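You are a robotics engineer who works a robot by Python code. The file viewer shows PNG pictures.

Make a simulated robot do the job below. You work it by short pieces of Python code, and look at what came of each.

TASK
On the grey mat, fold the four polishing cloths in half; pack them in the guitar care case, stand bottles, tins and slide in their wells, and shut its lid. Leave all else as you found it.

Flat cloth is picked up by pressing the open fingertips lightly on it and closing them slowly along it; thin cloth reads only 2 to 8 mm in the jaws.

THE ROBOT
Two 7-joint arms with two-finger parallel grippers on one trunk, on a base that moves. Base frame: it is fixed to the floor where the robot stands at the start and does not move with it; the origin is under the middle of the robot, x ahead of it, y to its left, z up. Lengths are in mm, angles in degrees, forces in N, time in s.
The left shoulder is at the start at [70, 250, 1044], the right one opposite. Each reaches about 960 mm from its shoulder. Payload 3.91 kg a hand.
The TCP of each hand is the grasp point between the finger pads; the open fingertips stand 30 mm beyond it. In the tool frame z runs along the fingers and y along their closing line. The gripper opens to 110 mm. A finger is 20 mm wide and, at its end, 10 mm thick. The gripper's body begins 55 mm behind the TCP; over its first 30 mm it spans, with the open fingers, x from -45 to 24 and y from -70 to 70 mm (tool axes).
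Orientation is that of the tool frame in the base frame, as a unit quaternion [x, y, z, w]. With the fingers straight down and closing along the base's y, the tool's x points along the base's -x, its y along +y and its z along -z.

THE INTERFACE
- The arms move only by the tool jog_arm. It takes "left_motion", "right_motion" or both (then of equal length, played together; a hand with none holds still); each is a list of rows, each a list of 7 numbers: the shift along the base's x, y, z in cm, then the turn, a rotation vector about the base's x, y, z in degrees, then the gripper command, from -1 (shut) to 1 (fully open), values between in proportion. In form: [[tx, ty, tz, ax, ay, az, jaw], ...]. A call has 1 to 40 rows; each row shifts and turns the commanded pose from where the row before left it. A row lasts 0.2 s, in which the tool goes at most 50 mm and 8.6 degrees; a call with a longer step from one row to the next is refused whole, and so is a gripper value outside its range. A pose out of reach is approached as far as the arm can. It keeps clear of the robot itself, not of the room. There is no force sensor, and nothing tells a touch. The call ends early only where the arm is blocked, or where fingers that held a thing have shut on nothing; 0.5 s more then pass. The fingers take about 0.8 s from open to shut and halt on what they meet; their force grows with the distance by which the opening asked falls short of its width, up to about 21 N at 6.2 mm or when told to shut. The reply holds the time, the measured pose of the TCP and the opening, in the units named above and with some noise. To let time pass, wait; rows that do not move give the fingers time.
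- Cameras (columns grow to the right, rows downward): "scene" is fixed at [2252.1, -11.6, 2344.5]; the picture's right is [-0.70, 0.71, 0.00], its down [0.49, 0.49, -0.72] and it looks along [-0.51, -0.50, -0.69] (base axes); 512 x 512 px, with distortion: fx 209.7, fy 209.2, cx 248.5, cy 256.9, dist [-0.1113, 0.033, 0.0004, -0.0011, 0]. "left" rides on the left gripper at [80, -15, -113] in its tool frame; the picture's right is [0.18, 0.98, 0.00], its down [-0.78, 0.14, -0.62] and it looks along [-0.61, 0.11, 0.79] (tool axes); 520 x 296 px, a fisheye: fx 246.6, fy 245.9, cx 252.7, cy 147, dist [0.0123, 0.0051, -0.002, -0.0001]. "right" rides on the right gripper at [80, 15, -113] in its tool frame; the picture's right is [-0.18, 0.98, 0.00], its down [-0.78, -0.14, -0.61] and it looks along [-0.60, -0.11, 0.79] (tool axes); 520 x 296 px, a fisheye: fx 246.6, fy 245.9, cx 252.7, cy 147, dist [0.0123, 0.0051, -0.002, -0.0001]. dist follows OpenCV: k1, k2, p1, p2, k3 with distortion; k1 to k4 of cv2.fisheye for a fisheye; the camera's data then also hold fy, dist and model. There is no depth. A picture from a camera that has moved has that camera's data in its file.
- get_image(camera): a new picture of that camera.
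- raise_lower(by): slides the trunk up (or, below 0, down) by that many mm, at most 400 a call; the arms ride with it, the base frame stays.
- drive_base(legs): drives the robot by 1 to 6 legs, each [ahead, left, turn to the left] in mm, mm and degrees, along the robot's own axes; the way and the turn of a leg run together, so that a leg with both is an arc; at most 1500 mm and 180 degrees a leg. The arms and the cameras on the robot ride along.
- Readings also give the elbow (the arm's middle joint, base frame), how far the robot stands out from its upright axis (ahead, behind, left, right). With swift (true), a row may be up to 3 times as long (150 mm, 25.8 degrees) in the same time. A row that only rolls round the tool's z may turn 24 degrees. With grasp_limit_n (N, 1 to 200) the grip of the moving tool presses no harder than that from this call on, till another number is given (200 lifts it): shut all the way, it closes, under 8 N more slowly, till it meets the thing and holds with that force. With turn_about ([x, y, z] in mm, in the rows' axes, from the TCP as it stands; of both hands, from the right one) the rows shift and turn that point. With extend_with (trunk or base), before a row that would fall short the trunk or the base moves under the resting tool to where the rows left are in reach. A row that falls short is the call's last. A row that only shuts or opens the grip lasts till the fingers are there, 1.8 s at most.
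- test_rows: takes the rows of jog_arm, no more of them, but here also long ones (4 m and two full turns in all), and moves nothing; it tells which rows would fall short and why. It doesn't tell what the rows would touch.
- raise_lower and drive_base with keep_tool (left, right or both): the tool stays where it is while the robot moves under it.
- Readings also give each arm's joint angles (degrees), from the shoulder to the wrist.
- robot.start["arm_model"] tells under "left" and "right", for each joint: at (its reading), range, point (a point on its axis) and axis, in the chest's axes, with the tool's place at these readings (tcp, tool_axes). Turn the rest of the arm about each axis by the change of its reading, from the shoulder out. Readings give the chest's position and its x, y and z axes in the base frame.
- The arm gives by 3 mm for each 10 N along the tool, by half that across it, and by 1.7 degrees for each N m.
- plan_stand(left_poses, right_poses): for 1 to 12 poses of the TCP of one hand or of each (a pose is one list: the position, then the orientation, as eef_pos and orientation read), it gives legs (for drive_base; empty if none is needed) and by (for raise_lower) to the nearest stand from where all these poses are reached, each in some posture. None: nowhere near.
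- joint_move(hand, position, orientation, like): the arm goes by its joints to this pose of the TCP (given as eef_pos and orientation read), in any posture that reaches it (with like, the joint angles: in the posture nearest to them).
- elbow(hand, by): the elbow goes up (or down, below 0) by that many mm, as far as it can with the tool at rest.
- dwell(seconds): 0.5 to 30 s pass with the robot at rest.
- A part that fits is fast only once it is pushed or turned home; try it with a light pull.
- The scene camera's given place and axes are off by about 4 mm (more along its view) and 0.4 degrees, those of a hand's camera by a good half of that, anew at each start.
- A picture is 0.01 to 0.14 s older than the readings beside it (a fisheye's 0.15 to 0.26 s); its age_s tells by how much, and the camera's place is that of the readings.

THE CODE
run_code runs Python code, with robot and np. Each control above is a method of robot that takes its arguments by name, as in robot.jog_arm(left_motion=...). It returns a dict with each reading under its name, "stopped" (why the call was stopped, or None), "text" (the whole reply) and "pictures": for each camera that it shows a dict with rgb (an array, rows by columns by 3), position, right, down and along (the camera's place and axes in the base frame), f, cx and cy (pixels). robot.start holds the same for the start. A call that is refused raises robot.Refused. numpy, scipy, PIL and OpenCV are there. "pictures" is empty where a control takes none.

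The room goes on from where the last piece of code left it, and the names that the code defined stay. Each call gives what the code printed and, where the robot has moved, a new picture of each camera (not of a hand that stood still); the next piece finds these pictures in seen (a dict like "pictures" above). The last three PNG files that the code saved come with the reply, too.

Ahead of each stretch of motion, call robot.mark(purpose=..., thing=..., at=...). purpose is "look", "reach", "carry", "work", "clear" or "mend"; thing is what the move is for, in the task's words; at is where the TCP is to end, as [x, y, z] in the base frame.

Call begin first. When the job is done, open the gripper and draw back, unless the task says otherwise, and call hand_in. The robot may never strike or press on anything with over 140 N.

Request:
begin()

```text
The code runs in /workdir/runs/start0.
time: 0.0
left_eef_pos: [497.6, -61.2, 966.9]
left_orientation: [-0.001, 1.0, 0.003, 0.004]
left_opening: 110.1
left_joint angles: [95.7, 10.4, -79.3, 97.9, -83.4, 101.0, -91.2]
left_elbow: [465.0, 303.0, 1086.9]
right_eef_pos: [92.9, -681.4, 926.5]
right_orientation: [0.001, 1.0, 0.005, 0.001]
right_opening: 110.1
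right_joint angles: [102.3, 30.9, 79.0, 116.9, 78.3, 89.7, 31.4]
right_elbow: [395.1, -471.9, 1119.0]
trunk travel left (down, up): [-479.0, 461.0]
robot x, y, heading: [-0.8, 2.3, -0.2]
stands out: [550.0, 290.0, 360.0, 750.0]
chest position: [3.7, -1.9, 1044.1]
chest axes: [[1.0, 0.0, -0.0034], [0.0, 1.0, 0.0018], [0.0034, -0.0018, 1.0]]
at 0 s; pictures: scene, right, left
```

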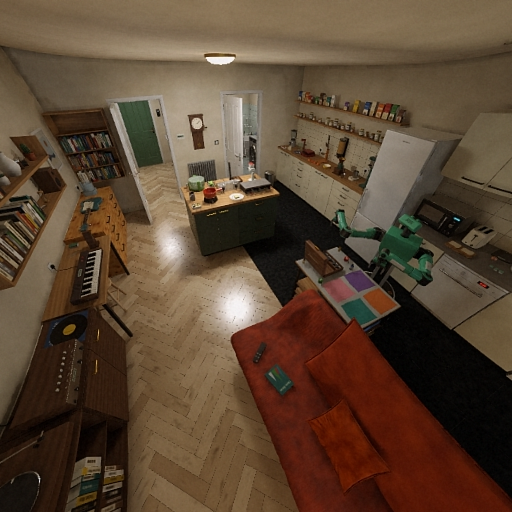

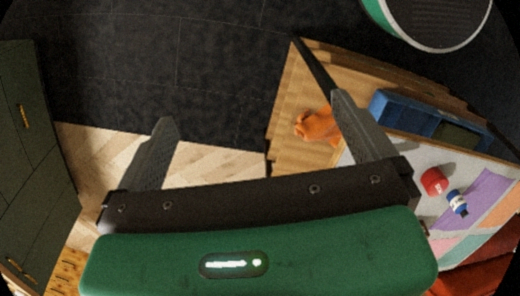

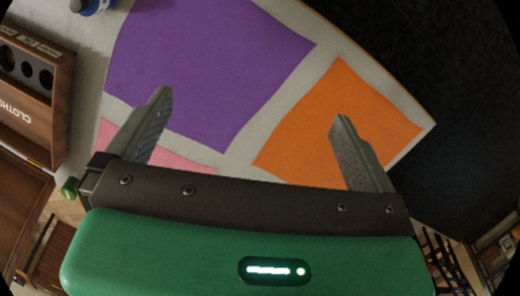

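```python
from PIL import Image
import cv2
print(robot.start.keys())
P=robot.start['pictures']
for k,v in P.items():
    print(k,{a:(b if a!='rgb' else b.shape) for a,b in v.items()})
im=Image.fromarray(P['scene']['rgb']).crop((280,200,440,350)).resize((1280,1200),Image.LANCZOS); im.save('s.png')
Image.fromarray(P['left']['rgb']).resize((1560,888),Image.LANCZOS).save('l.png')
Image.fromarray(P['right']['rgb']).resize((1560,888),Image.LANCZOS).save('r.png')
print(robot.start['arm_model'])
print([m for m in dir(robot) if not m.startswith('_')])
```

```text
dict_keys(['stopped', 'text', 'time', 'left_eef_pos', 'left_orientation', 'left_opening', 'left_joint angles', 'left_elbow', 'right_eef_pos', 'right_orientation', 'right_opening', 'right_joint angles', 'right_elbow', 'trunk travel left (down, up)', 'robot x, y, heading', 'stands out', 'chest position', 'chest axes', 'pictures', 'arm_model'])
scene {'position': array([2252.1,  -11.6, 2344.5]), 'right': array([-0.7019,  0.7123,  0.    ]), 'down': array([ 0.495 ,  0.4879, -0.719 ]), 'along': array([-0.5121, -0.5047, -0.695 ]), 'f': 209.7, 'cx': 248.5, 'cy': 256.9, 'fy': 209.2, 'dist': array([-0.1113,  0.033 ,  0.0004, -0.0011,  0.    ]), 'model': 'radial', 'age_s': 0.08, 'rgb': (512, 512, 3)}
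right {'position': array([  12.3, -667.7, 1039.1]), 'right': array([0.179 , 0.9838, 0.0093]), 'down': array([ 0.7743, -0.1467,  0.6156]), 'along': array([ 0.6069, -0.1031, -0.788 ]), 'f': 246.6, 'cx': 252.7, 'cy': 147.0, 'fy': 245.9, 'dist': array([ 0.0123,  0.0051, -0.002 , -0.0001]), 'model': 'fisheye', 'age_s': 0.201, 'rgb': (296, 520, 3)}
left {'position': array([ 416.3,  -76.3, 1079.3]), 'right': array([-0.1814,  0.9834,  0.0025]), 'down': array([0.7703, 0.1405, 0.6221]), 'along': array([ 0.6114,  0.1147, -0.783 ]), 'f': 246.6, 'cx': 252.7, 'cy': 147.0, 'fy': 245.9, 'dist': array([ 0.0123,  0.0051, -0.002 , -0.0001]), 'model': 'fisheye', 'age_s': 0.18, 'rgb': (296, 520, 3)}
{'left': {'at': [95.66, 10.36, -79.26, 97.94, -83.35, 100.97, -91.19], 'range': [[-66.0, 170.0], [-23.0, 147.0], [-147.0, 147.0], [2.0, 144.0], [-164.0, 164.0], [-115.0, 115.0], [-172.0, 172.0]], 'point': [[66.4, 176.3, 0.2], [66.4, 251.9, 0.1], [183.8, 273.5, 12.1], [461.0, 304.6, 44.3], [483.1, 189.3, 69.2], [488.2, -57.7, 116.9], [488.9, -57.7, 61.9]], 'axis': [[0.0, -1.0, 0.0018], [-0.1021, 0.0018, 0.9948], [-0.9785, -0.18, -0.1001], [0.1337, -0.185, -0.9736], [-0.02, 0.9817, -0.1893], [0.9996, 0.0231, 0.014], [-0.014, -0.0013, 0.9999]], 'slides': [False, False, False, False, False, False, False], 'tcp': [490.8, -57.5, -73.1], 'tool_axes': [[-0.9999, -0.0024, -0.014], [-0.0024, 1.0, 0.0012], [0.014, 0.0013, -0.9999]]}, 'right': {'at': [102.32, 30.87, 79.03, 116.86, 78.28, 89.72, 31.44], 'range': [[-66.0, 170.0], [-23.0, 147.0], [-147.0, 147.0], [2.0, 144.0], [-164.0, 164.0], [-115.0, 115.0], [-172.0, 172.0]], 'point': [[66.4, -172.5, 0.9], [66.4, -248.1, 1.0], [167.0, -309.6, 23.4], [390.9, -470.1, 77.4], [299.9, -548.4, 79.6], [85.1, -679.2, 75.9], [85.5, -678.9, 20.9]], 'axis': [[0.0, -1.0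, 0.0018], [0.2167, -0.0018, -0.9762], [0.8379, -0.5128, 0.187], [0.1175, -0.1651, -0.9793], [-0.8541, -0.52, -0.0148], [0.52, -0.8541, -0.0011], [0.0079, 0.006, -1.0]], 'slides': [False, False, False, False, False, False, False], 'tcp': [86.6, -678.1, -114.1], 'tool_axes': [[-1.0, 0.0019, -0.0079], [0.0018, 1.0, 0.006], [0.0079, 0.006, -1.0]]}}
['Refused', 'start']
at 0 s; pictures: s.png, l.png, r.png
```

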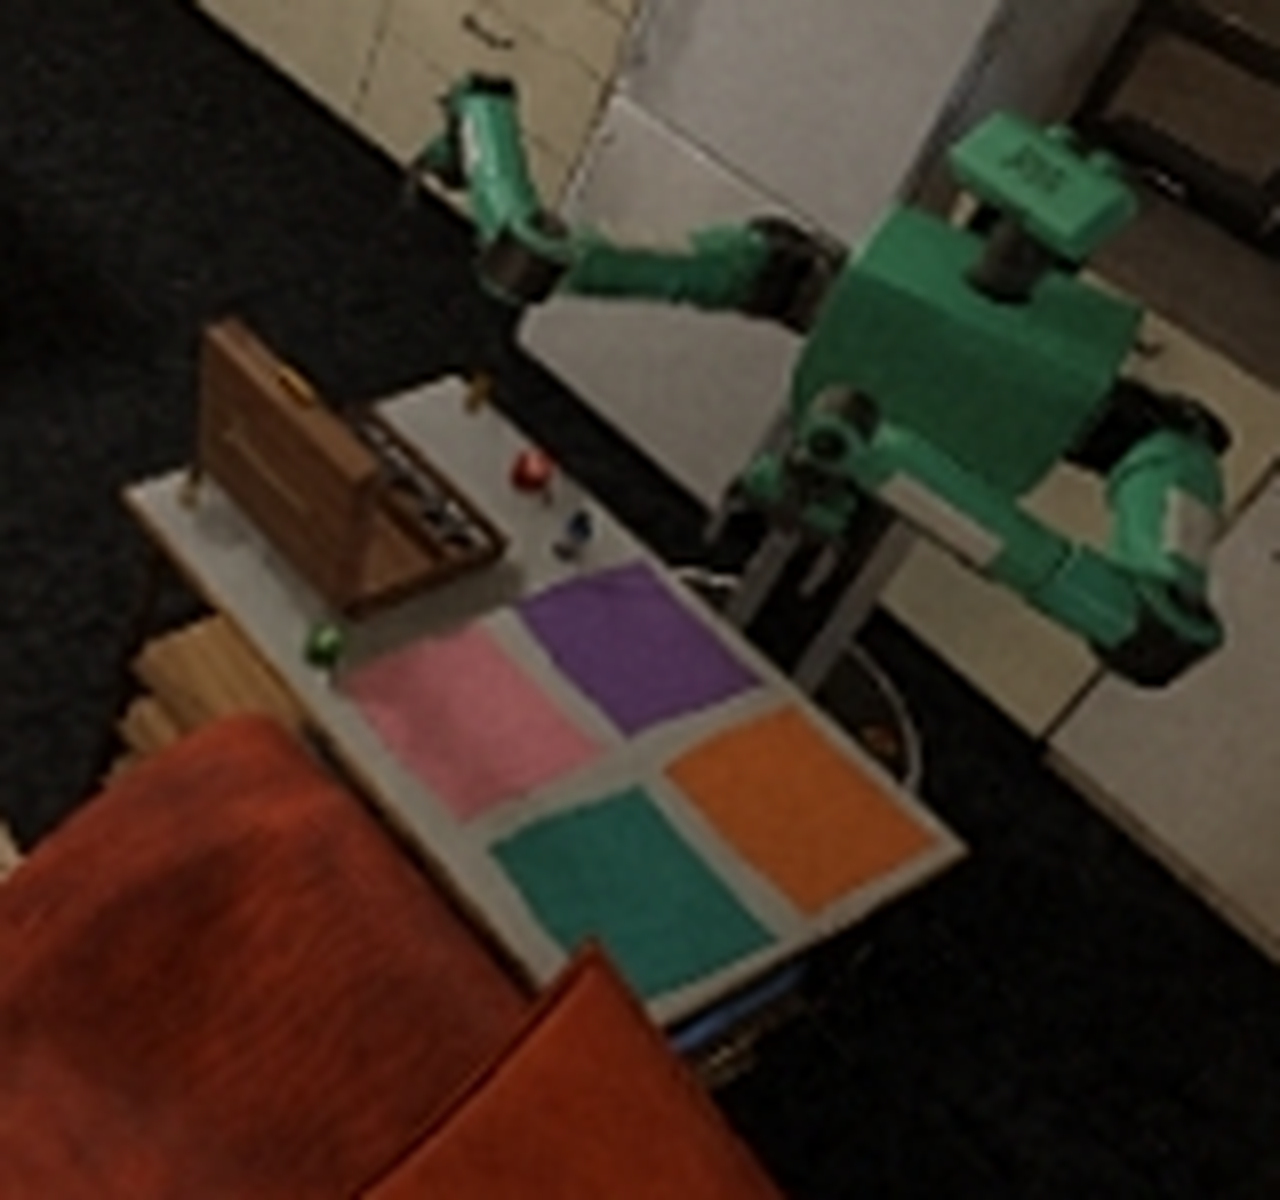

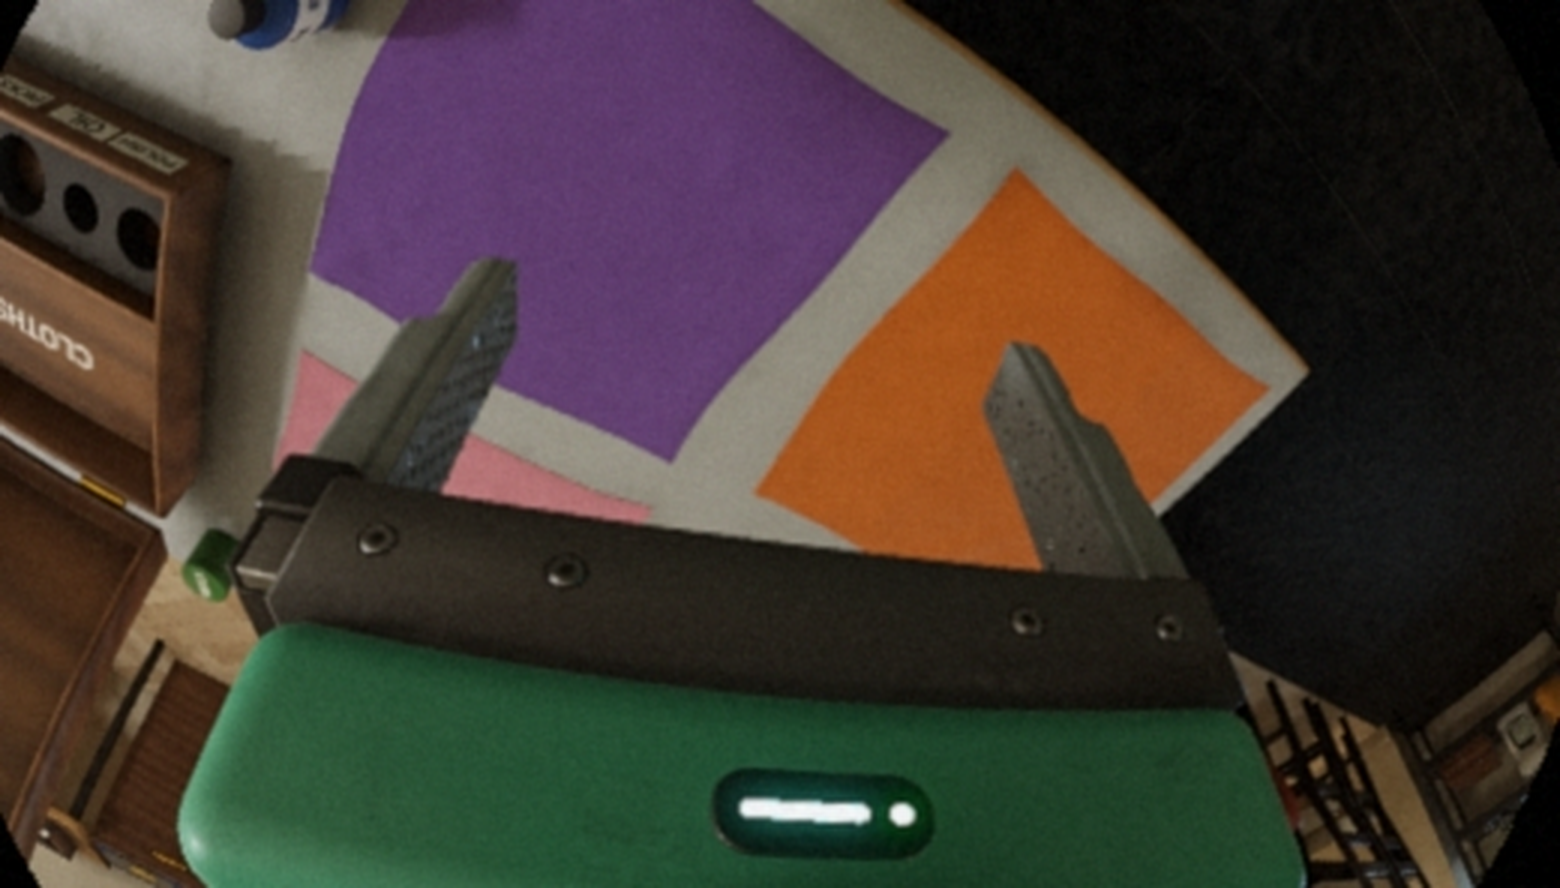

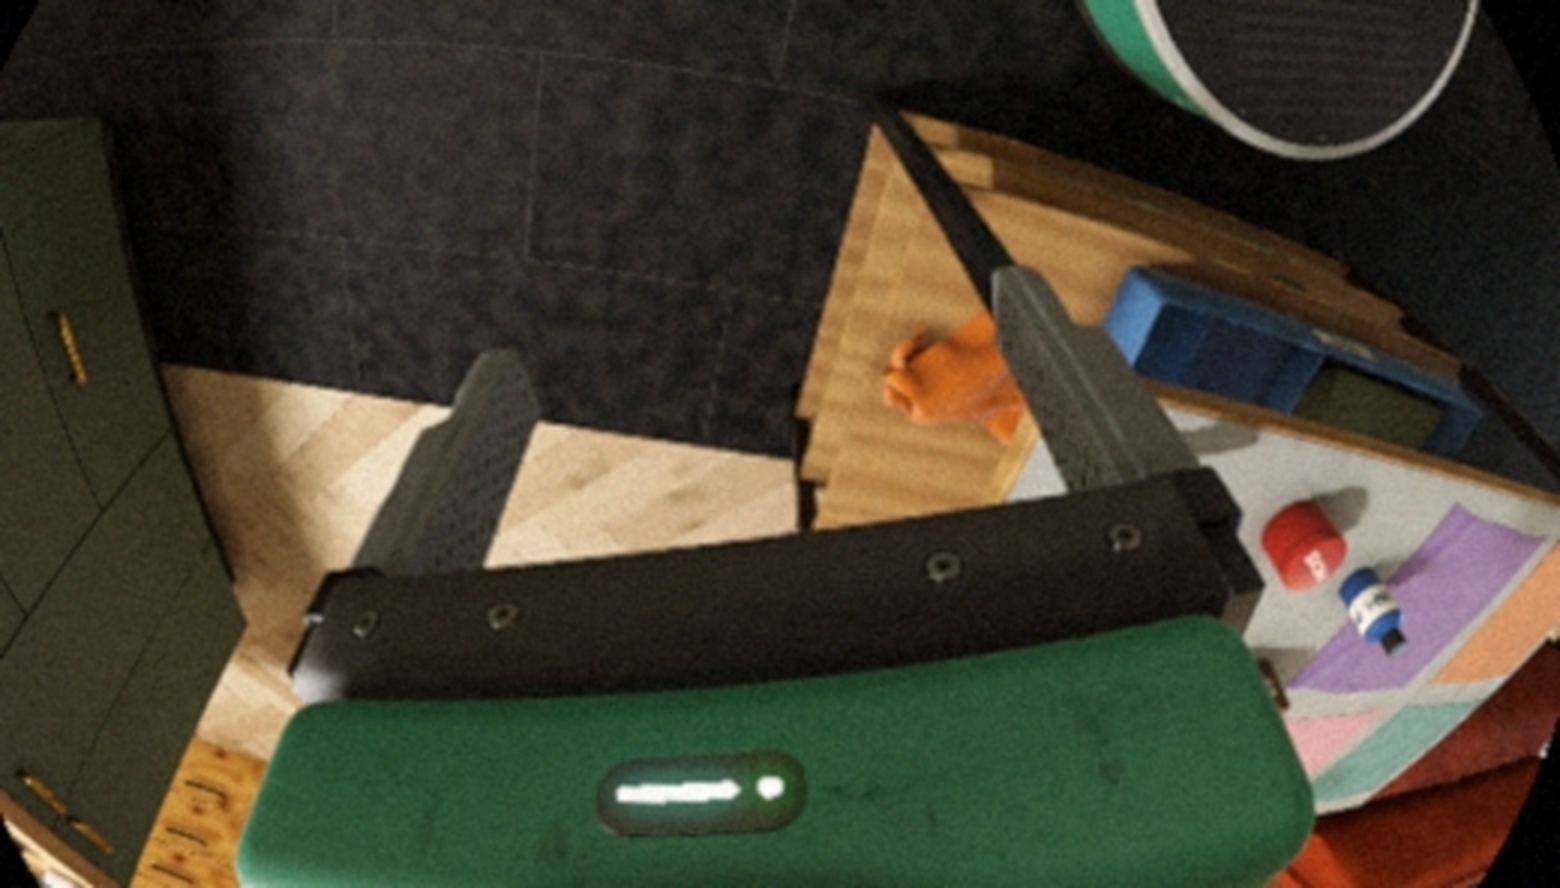

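```python
from scipy.spatial.transform import Rotation as Rot
from PIL import ImageDraw
def camR(c): return np.array([c['right'],c['down'],c['along']],float)
def proj(c,X):
    X=np.atleast_2d(np.array(X,float)); Y=(X-np.array(c['position']))@camR(c).T
    d=c['dist']
    if c['model']=='fisheye':
        r=np.hypot(Y[:,0],Y[:,1])+1e-9; th=np.arctan2(r,Y[:,2])
        td=th*(1+d[0]*th**2+d[1]*th**4+d[2]*th**6+d[3]*th**8)
        u=td*Y[:,0]/r; v=td*Y[:,1]/r
    else:
        x=Y[:,0]/Y[:,2]; y=Y[:,1]/Y[:,2]; r2=x*x+y*y
        k=1+d[0]*r2+d[1]*r2**2+d[4]*r2**3
        u=x*k+2*d[2]*x*y+d[3]*(r2+2*x*x); v=y*k+d[2]*(r2+2*y*y)+2*d[3]*x*y
    return np.c_[c['f']*u+c['cx'],c['fy']*v+c['cy']]
def ray(c,uv):
    u=(uv[0]-c['cx'])/c['f']; v=(uv[1]-c['cy'])/c['fy']; d=c['dist']
    if c['model']=='fisheye':
        td=np.hypot(u,v)+1e-12; th=td
        for _ in range(30): th=td/(1+d[0]*th**2+d[1]*th**4+d[2]*th**6+d[3]*th**8)
        y=np.array([np.sin(th)*u/td,np.sin(th)*v/td,np.cos(th)])
    else:
        x,y_=u,v
        for _ in range(50):
            r2=x*x+y_*y_; k=1+d[0]*r2+d[1]*r2**2+d[4]*r2**3
            x=(u-2*d[2]*x*y_-d[3]*(r2+2*x*x))/k; y_=(v-d[2]*(r2+2*y_*y_)-2*d[3]*x*y_)/k
        y=np.array([x,y_,1.]); 
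    w=camR(c).T@y
    return w/np.linalg.norm(w)
def hit(c,uv,z):
    w=ray(c,uv); p=np.array(c['position'],float); return p+w*(z-p[2])/w[2]
def tri(obs):
    A=np.zeros((3,3)); b=np.zeros(3)
    for c,uv in obs:
        w=ray(c,uv); M=np.eye(3)-np.outer(w,w); A+=M; b+=M@np.array(c['position'])
    X=np.linalg.solve(A,b)
    return X.round(1),[np.round(np.linalg.norm(proj(c,X)[0]-uv),1) for c,uv in obs]
def up(u,v,s=3,o=(0,0)): return np.array([(u+.5)/s-.5+o[0],(v+.5)/s-.5+o[1]])
def top(c,z,xr,yr,s=1.5,grid=50,name=None,gain=1.0):
    # image up = +x, left = +y
    xs=np.arange(xr[1],xr[0],-1/s); ys=np.arange(yr[1],yr[0],-1/s)
    Yg,Xg=np.meshgrid(ys,xs); uv=proj(c,np.c_[Xg.ravel(),Yg.ravel(),np.full(Xg.size,z)]).astype(np.float32)
    im=cv2.remap(c['rgb'],uv[:,0].reshape(Xg.shape),uv[:,1].reshape(Xg.shape),cv2.INTER_CUBIC)
    im=np.clip(im.astype(float)*gain,0,255).astype(np.uint8)
    I=Image.fromarray(im); D=ImageDraw.Draw(I,'RGBA')
    if grid:
        for x in range(int(np.ceil(xr[0]/grid))*grid,int(xr[1]),grid):
            r=(xr[1]-x)*s; D.line([(0,r),(I.width,r)],fill=(255,255,0,60)); D.text((2,r),str(x),fill=(255,255,0))
        for y in range(int(np.ceil(yr[0]/grid))*grid,int(yr[1]),grid):
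            r=(yr[1]-y)*s; D.line([(r,0),(r,I.height)],fill=(255,255,0,60)); D.text((r+2,2),str(y),fill=(255,255,0))
    if name: I.save(name)
    return I
S0,L0,R0=P['scene'],P['left'],P['right']
sc=lambda u,v: up(u,v,8,(280,200))
print('purple near-left',tri([(S0,sc(770,685)),(L0,up(950,133))]))
print('purple far-left',tri([(S0,sc(628,741)),(L0,up(672,463))]))
print('purple far-right',tri([(S0,sc(513,603)),(L0,up(310,272)),(R0,up(1287,690))]))
print('purple near-right',tri([(S0,sc(645,558)),(R0,up(1457,503))]))
print('orange near-right',tri([(S0,sc(790,703)),(L0,up(1017,168))]))
print('orange near-left',tri([(S0,sc(940,845)),(L0,up(1270,387))]))
print('orange far-right',tri([(S0,sc(662,771)),(L0,up(755,492))]))
print('table',tri([(S0,sc(968,850)),(L0,up(1308,371))]))
print('purple nl L/R',tri([(R0,up(1545,540)),(L0,up(950,133))]))
```

```text
purple near-left (array([480.5,  21.6, 755.5]), [np.float64(0.1), np.float64(0.9)])
purple far-left (array([692.7, -76.6, 756.3]), [np.float64(0.2), np.float64(0.8)])
purple far-right (array([ 594.9, -283.2,  762.2]), [np.float64(0.1), np.float64(0.9), np.float64(0.7)])
purple near-right (array([ 387.2, -188.1,  758.6]), [np.float64(0.1), np.float64(0.5)])
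orange near-right (array([489.1,  54.4, 755.6]), [np.float64(0.5), np.float64(3.1)])
orange near-left (array([569.7, 268.3, 755.8]), [np.float64(0.6), np.float64(2.7)])
orange far-right (array([706. , -26.4, 756.5]), [np.float64(0.2), np.float64(1.1)])
table (array([552.4, 295.6, 754.3]), [np.float64(0.5), np.float64(2.1)])
purple nl L/R (array([481.6,  19. , 762.2]), [np.float64(1.1), np.float64(2.4)])
at 0 s; pictures: none, as the robot has not moved
```

```python
imgs=[robot.get_image(camera='scene')['pictures']['scene'] for _ in range(12)]
SA=dict(imgs[0]); SA['rgb']=np.mean([i['rgb'] for i in imgs],0).astype(np.uint8)
top(SA,756,(100,1150),(-850,400),s=1.1,name='t1.png',gain=1.6)
top(L0,756,(100,1150),(-850,400),s=1.1,name='t2.png',gain=1.3)
im=Image.fromarray(np.clip(SA['rgb']*1.7,0,255).astype(np.uint8)).crop((290,230,370,295)).resize((1280,1040),Image.BICUBIC); im.save('s.png')
```

```text
at 0 s; pictures: t1.png, t2.png, s.png
```

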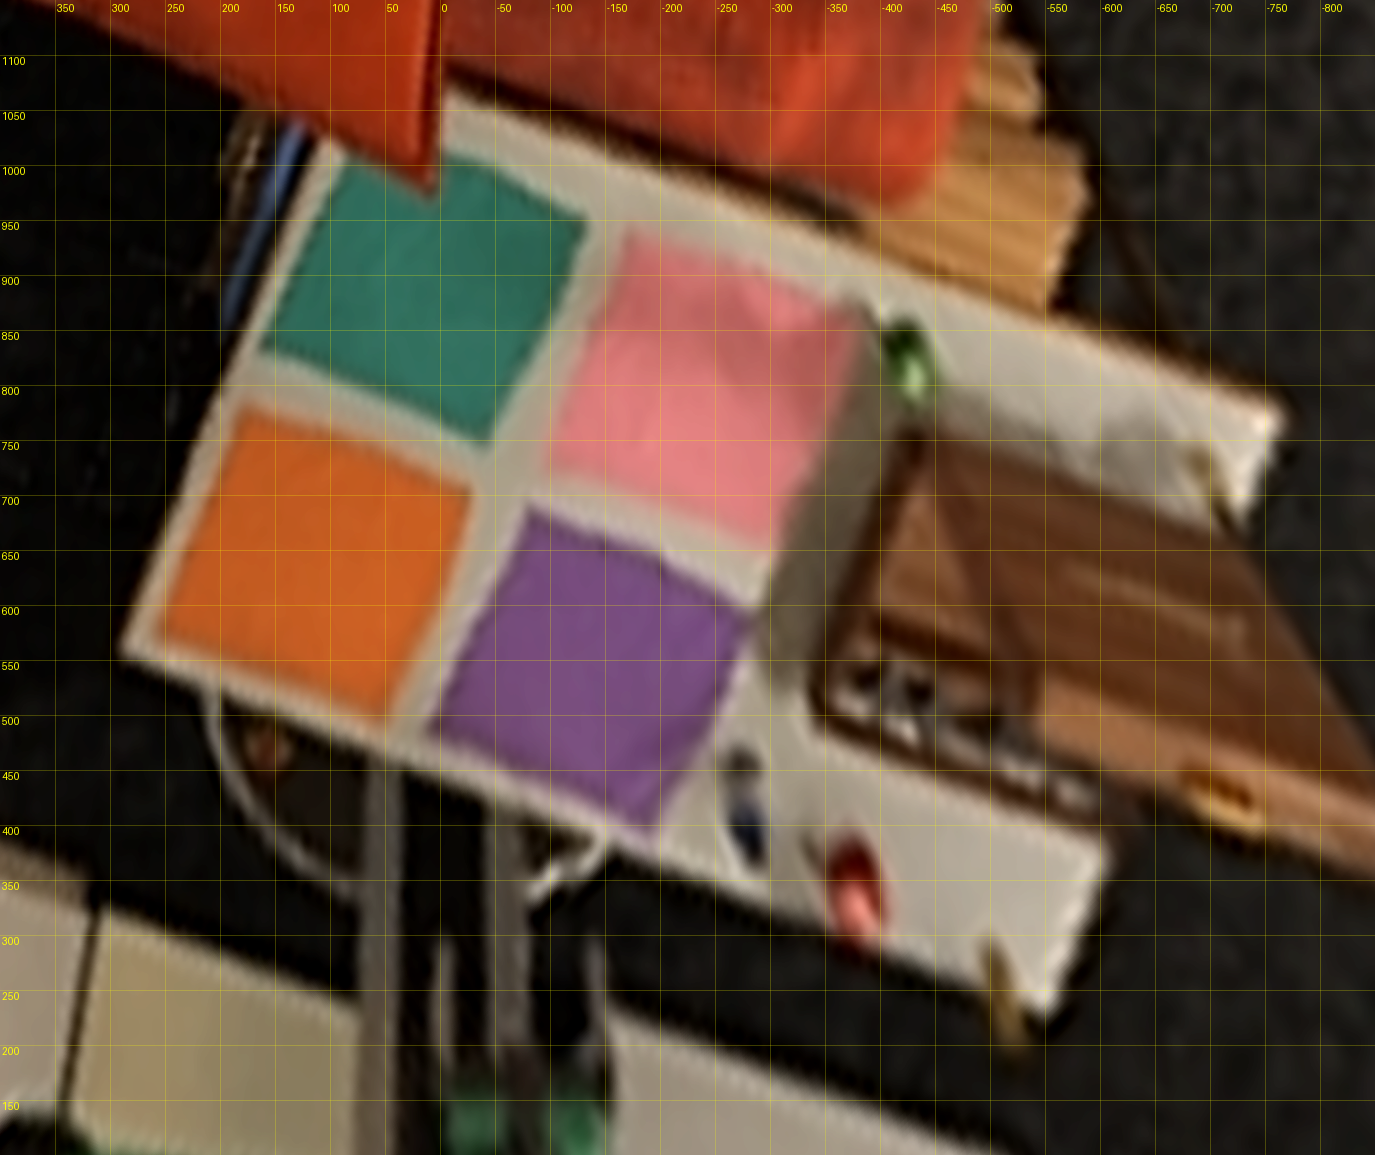

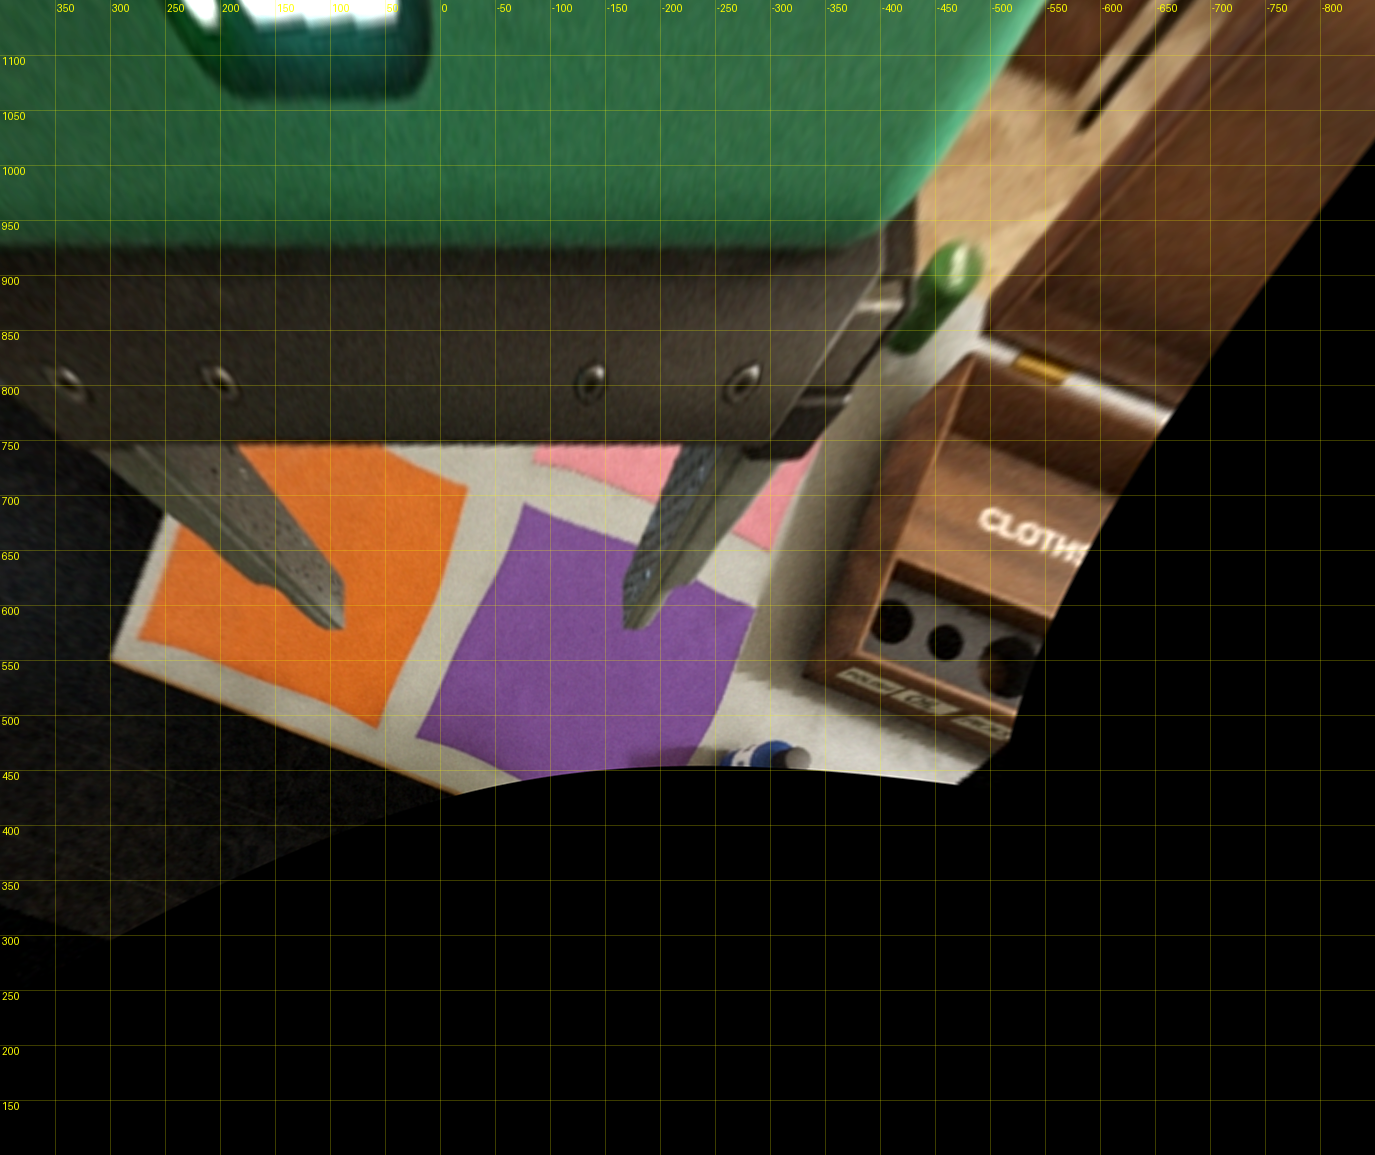

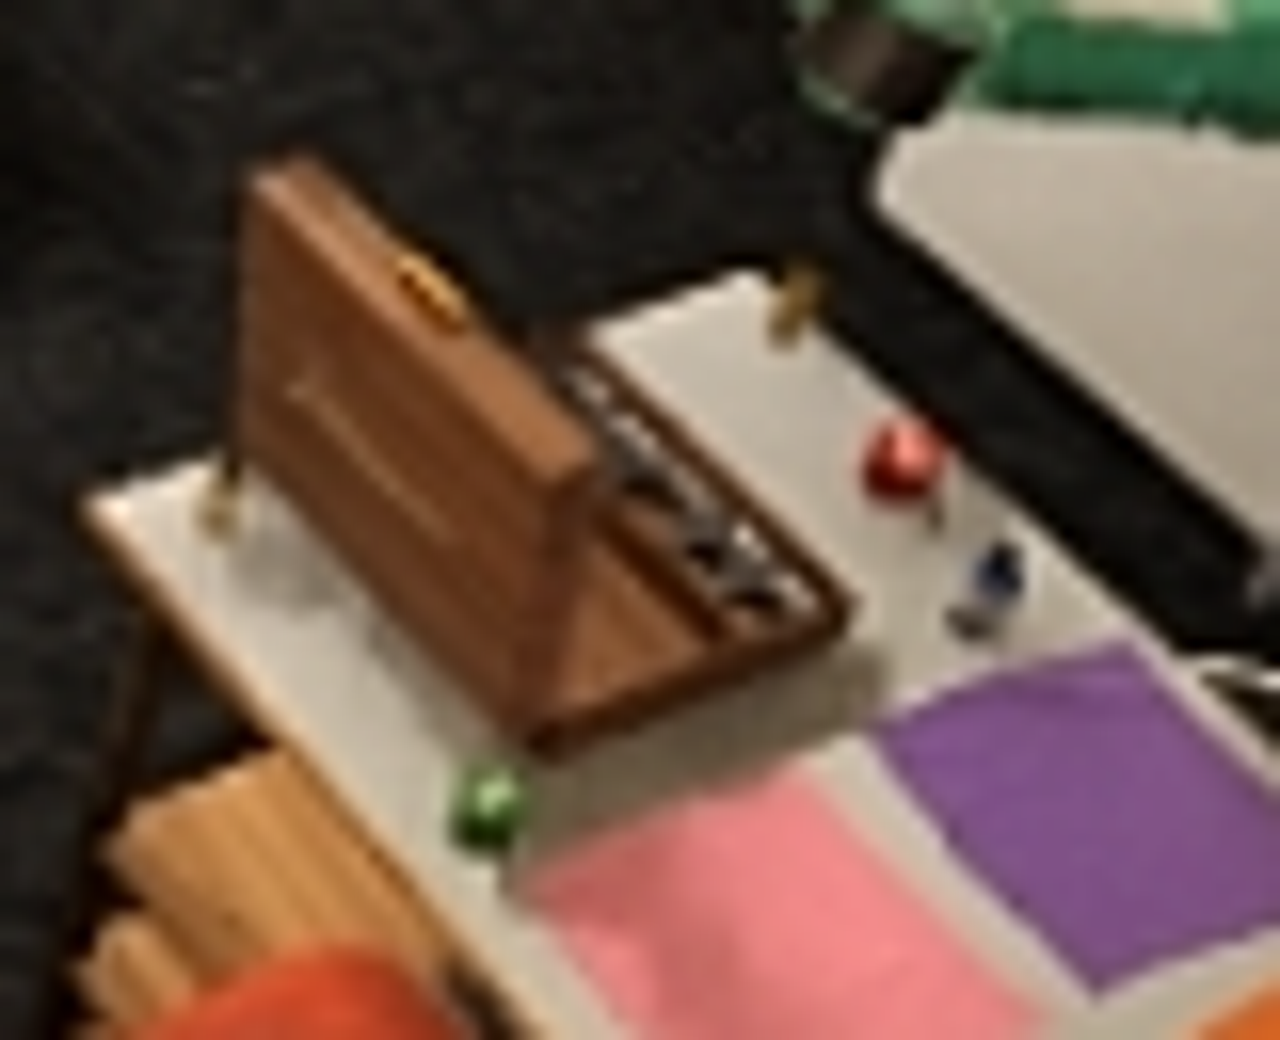

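```python
TH=np.radians(-21.2)
U=np.array([np.cos(TH),np.sin(TH),0]); V=np.array([-np.sin(TH),np.cos(TH),0]); Z=np.array([0,0,1.])
B=np.c_[U,V,Z]
def W(u,v,z): return B@np.array([u,v,z],float)
def T(p): return (np.array(p,float)@B).round(1)
def topT(c,z,ur,vr,s=1.5,grid=50,name=None,gain=1.0,pts=None):
    c2=dict(c)
    for k in ['position','right','down','along']: c2[k]=np.array(c[k],float)@B
    I=top(c2,z,ur,vr,s,grid,None,gain)
    if pts is not None:
        D=ImageDraw.Draw(I)
        for p in pts:
            x=(vr[1]-p[1])*s; y=(ur[1]-p[0])*s; D.ellipse([x-3,y-3,x+3,y+3],outline=(0,255,255))
    if name: I.save(name)
    return I
topT(SA,0,(-1000,1300),(-1300,1300),s=0.5,grid=100,name='t1.png',gain=2.0)
topT(R0,0,(-400,1100),(-1000,700),s=0.7,grid=100,name='t2.png',gain=1.5)
topT(SA,756,(350,1100),(-500,550),s=1.3,name='t3.png',gain=1.6)
sc2=lambda u,v: up(u,v,16,(290,230))
for n,a,b in [('case near-left top',sc2(850,600),up(172,197)),('case far-left top',sc2(535,735),up(160,510)),('green top',sc2(490,790),up(205,580)),('blue top',sc2(1005,555),up(228,15))]:
    X,e=tri([(S0,a),(L0,b)]); print(n,T(X),e)
X,e=tri([(R0,up(1393,645)),(L0,up(228,15))]);print('blue top',T(X),e)
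X,e=tri([(R0,up(1312,562)),(S0,sc2(908,445))]);print('red top',T(X),e)
for p in [(1140,0),(1200,90),(1330,157),(1440,100),(1477,10)]:
    print([T(hit(R0,up(*p),z)) for z in (200,250,300)])
```

```text
case near-left top [ 623.1 -117.7  799.8] [np.float64(0.0), np.float64(0.1)]
case far-left top [ 879.  -121.5  791.2] [np.float64(0.4), np.float64(1.5)]
green top [938.7 -88.  795.2] [np.float64(0.3), np.float64(1.1)]
blue top [519.1 -92.6 820.6] [np.float64(0.0), np.float64(0.0)]
blue top [518.9 -91.4 823. ] [np.float64(0.3), np.float64(0.6)]
red top [ 474.  -217.7  791.5] [np.float64(0.3), np.float64(0.1)]
[array([ 182.7, -179.1,  200. ]), array([ 186.9, -205.3,  250. ]), array([ 191.1, -231.4,  300. ])]
[array([257.4, -58.7, 200. ]), array([257.1, -92. , 250. ]), array([ 256.8, -125.3,  300. ])]
[array([261.8, 192.2, 200. ]), array([261.2, 143.9, 250. ]), array([260.7,  95.6, 300. ])]
[array([ 95.5, 365.6, 200. ]), array([104.9, 307. , 250. ]), array([114.2, 248.4, 300. ])]
[array([-64.4, 375.3, 200. ]), array([-45.5, 316.1, 250. ]), array([-26.6, 256.9, 300. ])]
at 0 s; pictures: t1.png, t2.png, t3.png
```

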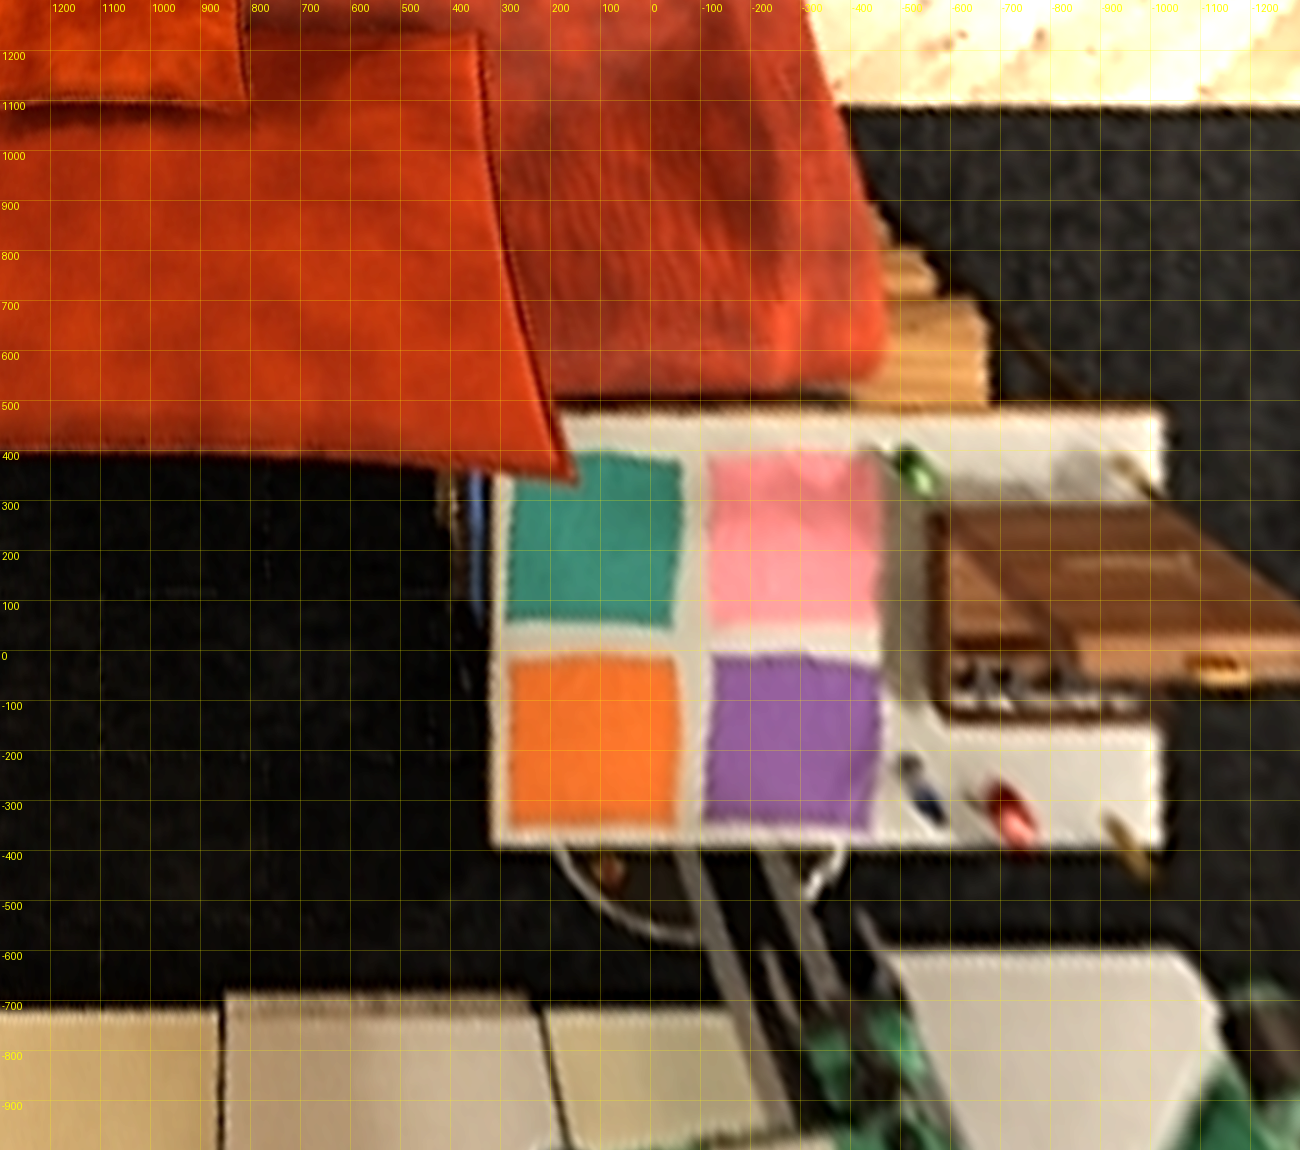

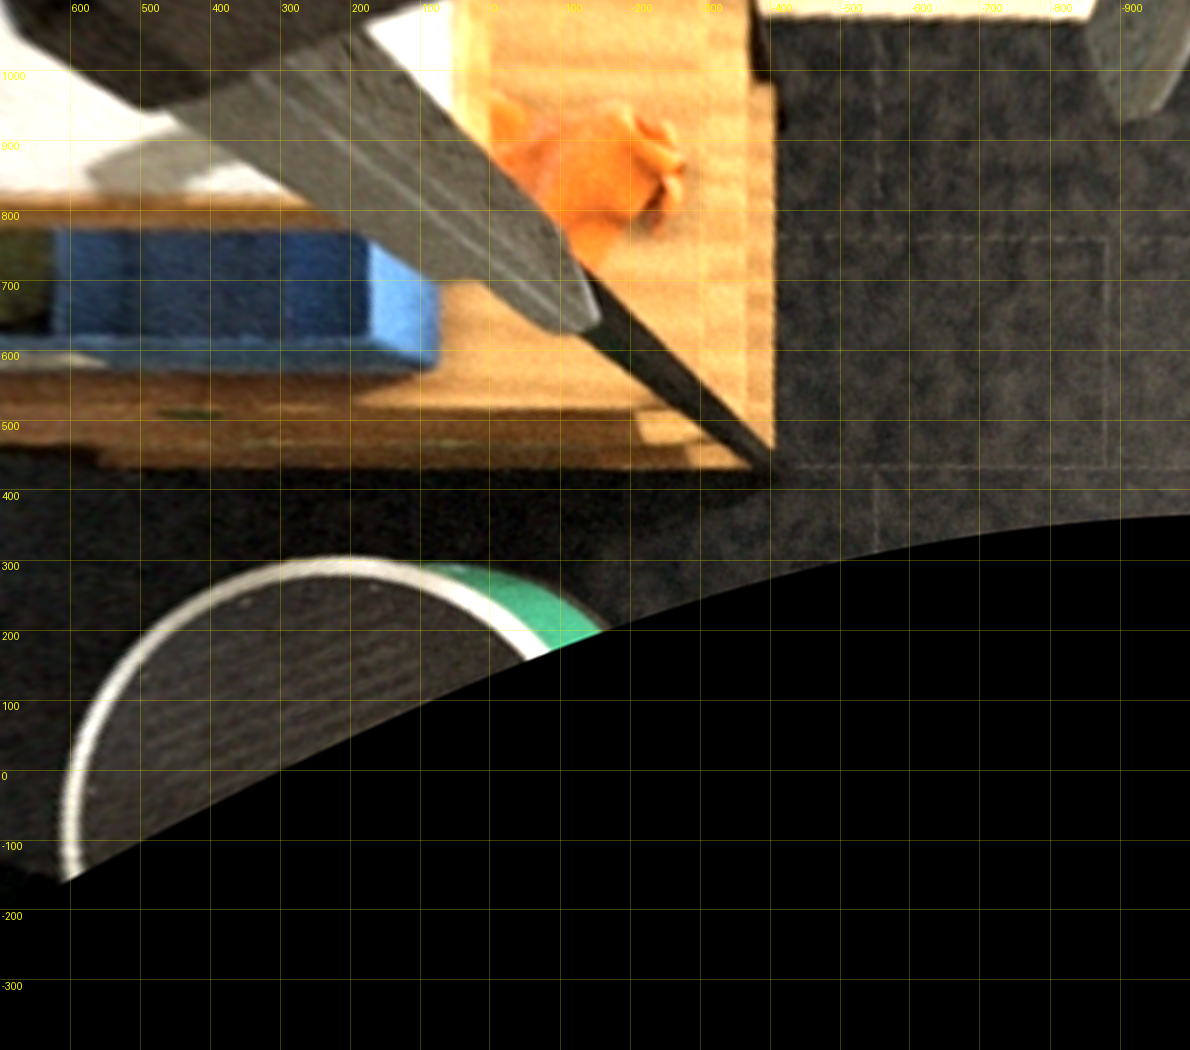

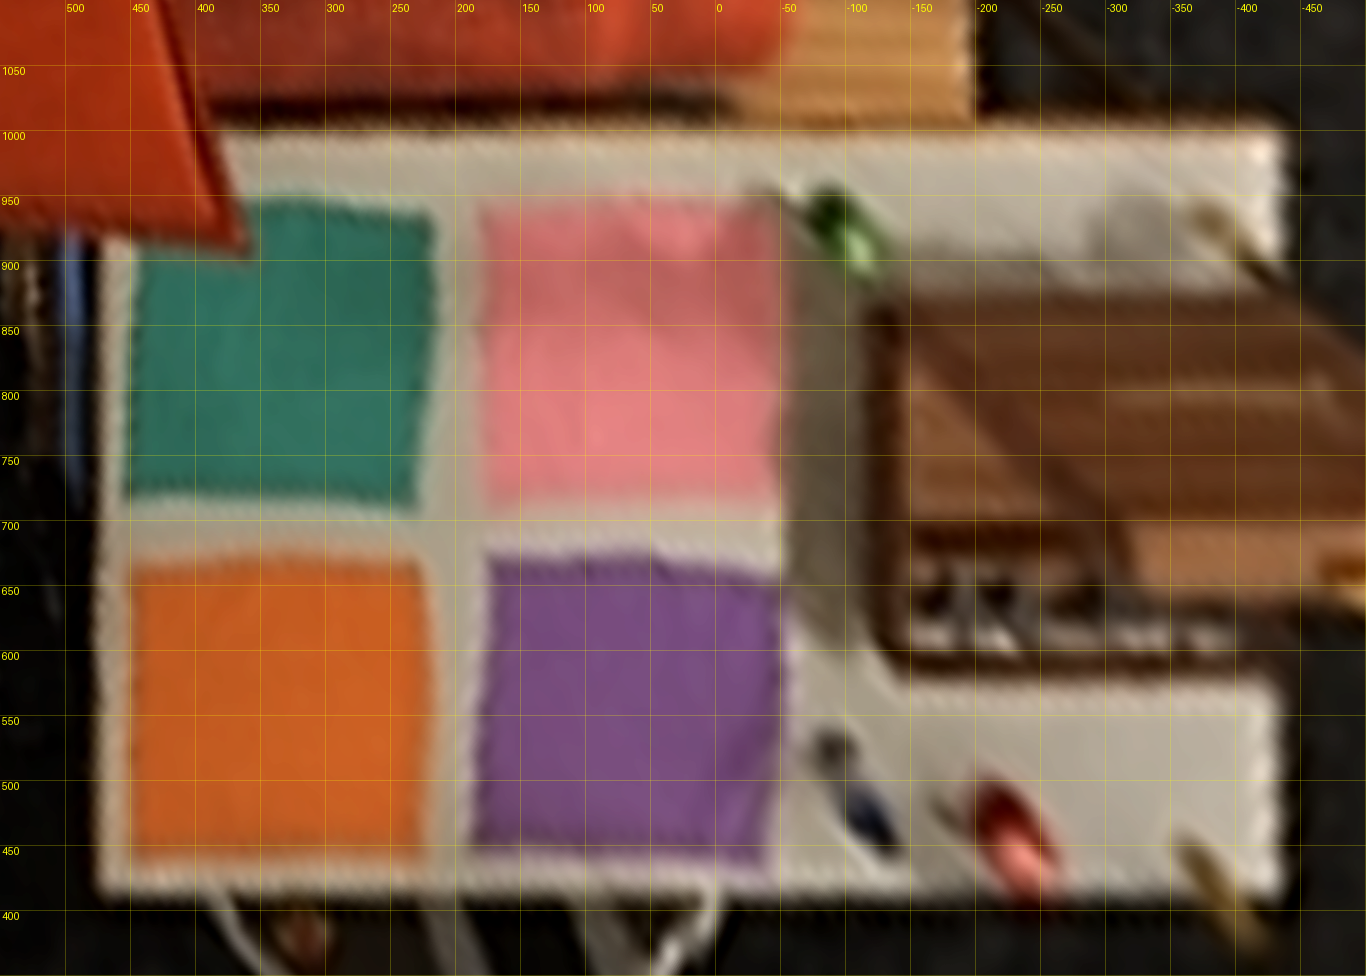

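```python
from scipy.optimize import least_squares
def hitv(c,uv,v):
    w=ray(c,uv)@B; p=np.array(c['position'])@B; return (p+w*(v-p[1])/w[1]).round(1)
print('lid top outer-left',hitv(SA,sc2(550,490),-118),'inner',hitv(SA,sc2(595,460),-118),'bottom outer',hitv(SA,sc2(515,705),-118))
print('lid right top',hitv(SA,sc2(248,175),-388),hitv(SA,sc2(300,152),-388))
AM=robot.start['arm_model']
def fk(h,q,full=False):
    m=AM[h]; R=np.eye(3); t=np.zeros(3); pts=[]
    for i in range(7):
        a=np.array(m['axis'][i]); p=np.array(m['point'][i]); pts.append(R@p+t)
        Ri=Rot.from_rotvec(a/np.linalg.norm(a)*np.radians(q[i]-m['at'][i])).as_matrix()
        t=t+R@(p-Ri@p); R=R@Ri
    out=(R@np.array(m['tcp'])+t, R@np.array(m['tool_axes']).T)
    return out+(np.array(pts),) if full else out
def ik(h,p,Rm,q0=None):
    m=AM[h]; rg=np.array(m['range']); q0=np.array(m['at'] if q0 is None else q0,float)
    def f(q):
        P_,R_=fk(h,q); return np.r_[P_-p,Rot.from_matrix(R_@Rm.T).as_rotvec()*300,(q-q0)*0.01]
    r=least_squares(f,np.clip(q0,rg[:,0]+3,rg[:,1]-3),bounds=(rg[:,0]+2,rg[:,1]-2))
    return r.x.round(0),np.linalg.norm(r.fun[:6]).round(1)
D0=np.diag([-1.,1,-1])
def oriT(yaw=0,lean=0,side=0):
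    # table frame: yaw 0 = camera toward the robot; yaw 90 = camera at -v; lean>0 fingers point to +u; side>0 fingers point to +v
    return Rot.from_euler('x',side,degrees=True).as_matrix()@Rot.from_euler('y',-lean,degrees=True).as_matrix()@Rot.from_euler('z',yaw,degrees=True).as_matrix()@D0
print(oriT(90).round(2),oriT(0,30).round(2))
for base,ch in [((105,70),1044),((105,70),1150)]:
  print(base,ch)
  for nm,u,lean in [('far start',920,0),('far end',760,40),('near start',650,0),('near end',480,40),('n2 start',455,0),('n2 end',630,-40)]:
    o=[]
    for h,v,yaw in [('left',150,-90),('right',-10,90),('right',-10,-90)]:
        o.append(ik(h,np.array([u-base[0]-4,v-base[1],786-ch]),oriT(yaw,lean),q0=[90,10,-70,70,-80,90,0] if h=='left' else [90,10,70,70,80,90,0]))
    print(nm,o)
```

```text
lid top outer-left [ 945.1 -118.  1031.8] inner [ 916.5 -118.  1044. ] bottom outer [ 908.6 -118.   832. ]
lid right top [ 969.5 -388.  1065.4] [ 932.1 -388.  1071.1]
[[-0. -1.  0.]
 [-1.  0.  0.]
 [ 0.  0. -1.]] [[-0.87  0.    0.5 ]
 [ 0.    1.    0.  ]
 [-0.5   0.   -0.87]]
(105, 70) 1044
far start [(array([ 84.,  -5., -85.,  18., -97.,  86., 112.]), np.float64(0.0)), (array([ 81., -21.,  70.,  18., 109.,  88.,  94.]), np.float64(0.0)), (array([ 81., -21.,  70.,  18., 109.,  88., -86.]), np.float64(0.0))]
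far end [(array([  47.,   20.,  -53.,  104., -162.,   92.,  144.]), np.float64(0.0)), (array([110., -21., 145.,  85., 109.,  50.,   7.]), np.float64(207.6)), (array([ 24., -18., -10., 104., 160.,  91., -85.]), np.float64(0.0))]
near start [(array([  65.,   27.,  -69.,  103., -110.,  103.,  160.]), np.float64(0.0)), (array([110., -21., 145.,  75.,  59.,  73.,  55.]), np.float64(203.5)), (array([ 20., -21.,  -8., 105., 159., 113., -87.]), np.float64(98.2))]
near end [(array([  44.,   29.,  -73.,  142., -162.,  113.,  170.]), np.float64(34.0)), (array([110., -21., 145., 142., 134.,  88., -48.]), np.float64(230.6)), (array([-10., -13., -37., 142., 144., 100., -79.]), np.float64(15.7))]
n2 start [(array([  43.,   30.,  -59.,  133., -119.,  113.,  170.]), np.float64(46.4)), (array([125., -21., 145., 142.,  93.,  62., -14.]), np.float64(227.0)), (array([ 130.,  -21.,  145.,  136.,   76.,   60., -170.]), np.float64(238.6))]
n2 end [(array([  93.,   20., -113.,   81.,  -49.,   92.,  144.]), np.float64(0.0)), (array([ 92., -21., 145.,  39.,  42., 112.,  87.]), np.float64(130.5)), (array([ 92., -21., 145.,  39.,  42., 112., -93.]), np.float64(130.5))]
(105, 70) 1150
far start [(array([ 76., -10., -87.,   6., -97.,  76., 106.]), np.float64(10.7)), (array([ 77., -15.,  90.,   6.,  88.,  76., 100.]), np.float64(10.3)), (array([ 76., -15.,  84.,   6.,  94.,  76., -80.]), np.float64(10.3))]
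far end [(array([  49.,   25.,  -70.,   97., -162.,   77.,  157.]), np.float64(0.0)), (array([ 95., -21., 145.,  75., 121.,  43.,   1.]), np.float64(191.3)), (array([ 16., -14., -12.,  97., 162.,  77., -80.]), np.float64(0.0))]
near start [(array([  49.,   24.,  -63.,   98., -126.,  102.,  152.]), np.float64(0.0)), (array([ 95., -21., 145.,  63.,  60.,  66.,  61.]), np.float64(187.9)), (array([ 17., -21.,  -6.,  98., 160., 113., -87.]), np.float64(31.7))]
near end [(array([  41.,   33.,  -78.,  135., -162.,  101.,  170.]), np.float64(66.4)), (array([ 92., -21., 145., 142., 147., 102., -54.]), np.float64(228.0)), (array([ -5.,  15., -47., 135., 157.,  93., -47.]), np.float64(0.0))]
n2 start [(array([  32.,   27.,  -63.,  128., -136.,  113.,  169.]), np.float64(0.0)), (array([105., -21., 145., 136., 109.,  67., -24.]), np.float64(232.4)), (array([-15., -21., -20., 130., 152., 113., -88.]), np.float64(39.5))]
n2 end [(array([  79.,   18., -106.,   74.,  -62.,   92.,  142.]), np.float64(0.0)), (array([ 82., -21., 145.,  34.,  42., 104.,  90.]), np.float64(103.2)), (array([ 82., -21., 145.,  34.,  42., 104., -90.]), np.float64(103.2))]
at 0 s; pictures: none, as the robot has not moved
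```

```python
def ikm(h,p,Rm,q0):
    m=AM[h]; rg=np.array(m['range']); mid=rg.mean(1); hw=(rg[:,1]-rg[:,0])/2
    def f(q):
        P_,R_=fk(h,q); mar=hw-np.abs(q-mid)
        return np.r_[P_-p,Rot.from_matrix(R_@Rm.T).as_rotvec()*300,np.exp(-mar/12)*1.0,(q-q0)*0.001]
    r=least_squares(f,np.clip(q0,rg[:,0]+3,rg[:,1]-3),bounds=(rg[:,0]+1,rg[:,1]-1))
    q=r.x
    return q.round(0).astype(int).tolist(),float(np.linalg.norm(r.fun[:6]).round(1)),int((hw-np.abs(q-mid)).min())
qn=np.array([75,15,-75,70,-100,95,130.])
for base,ch in [((105,70),1044),((105,70),1120),((0,70),1044),((0,70),1120),((-60,70),1100)]:
  print(base,ch)
  for nm,u,lean in [('far start',920,0),('far end',760,40),('near start',650,0),('near end',480,40),('n2 start',455,0),('n2 end',630,-35)]:
    print('  ',nm,ikm('left',np.array([u-base[0]-4,150-base[1],786-ch]),oriT(-90,lean),qn))
```

```text
(105, 70) 1044
   far start ([85, -5, -94, 18, -88, 85, 112], 0.0, 15)
   far end ([61, 27, -71, 104, -152, 86, 158], 0.0, 12)
   near start ([71, 28, -77, 103, -105, 97, 162], 0.0, 9)
   near end ([44, 29, -74, 143, -163, 114, 171], 27.4, 1)
   n2 start ([43, 30, -59, 133, -119, 114, 171], 42.0, 1)
   n2 end ([97, 19, -117, 84, -49, 86, 144], 0.0, 28)
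(105, 70) 1120
   far start ([79, -10, -91, 6, -92, 79, 106], 5.5, 4)
   far end ([57, 27, -76, 100, -156, 78, 162], 0.0, 7)
   near start ([60, 27, -73, 100, -116, 97, 158], 0.0, 14)
   near end ([42, 32, -77, 138, -163, 106, 171], 51.7, 1)
   n2 start ([35, 27, -63, 131, -131, 114, 171], 7.4, 1)
   n2 end ([88, 19, -115, 80, -57, 84, 143], 0.0, 29)
(0, 70) 1044
   far start ([85, -9, -92, 6, -90, 77, 105], 83.4, 3)
   far end ([69, 22, -76, 83, -144, 73, 152], 0.0, 19)
   near start ([96, 21, -109, 82, -82, 74, 149], 0.0, 22)
   near end ([49, 29, -71, 132, -161, 106, 167], 0.0, 2)
   n2 start ([58, 28, -66, 119, -112, 109, 171], 0.0, 1)
   n2 end ([95, 9, -121, 56, -45, 96, 129], 0.0, 19)
(0, 70) 1120
   far start ([79, -8, -87, 6, -97, 71, 105], 91.7, 3)
   far end ([65, 21, -80, 78, -148, 66, 155], 0.0, 15)
   near start ([76, 22, -90, 79, -102, 82, 148], 0.0, 24)
   near end ([48, 32, -79, 126, -163, 95, 171], 15.9, 1)
   n2 start ([48, 28, -66, 116, -123, 106, 165], 0.0, 6)
   n2 end ([86, 8, -118, 51, -52, 94, 127], 0.0, 21)
(-60, 70) 1100
   far start ([81, -8, -93, 6, -90, 68, 104], 139.0, 3)
   far end ([71, 16, -83, 65, -141, 60, 150], 0.0, 22)
   near start ([84, 16, -99, 64, -90, 78, 139], 0.0, 32)
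   near end ([50, 31, -75, 120, -162, 92, 167], 0.0, 1)
   n2 start ([59, 28, -71, 107, -116, 100, 162], 0.0, 10)
   n2 end ([83, -5, -124, 20, -47, 105, 112], 0.0, 9)
at 0 s; pictures: none, as the robot has not moved
```

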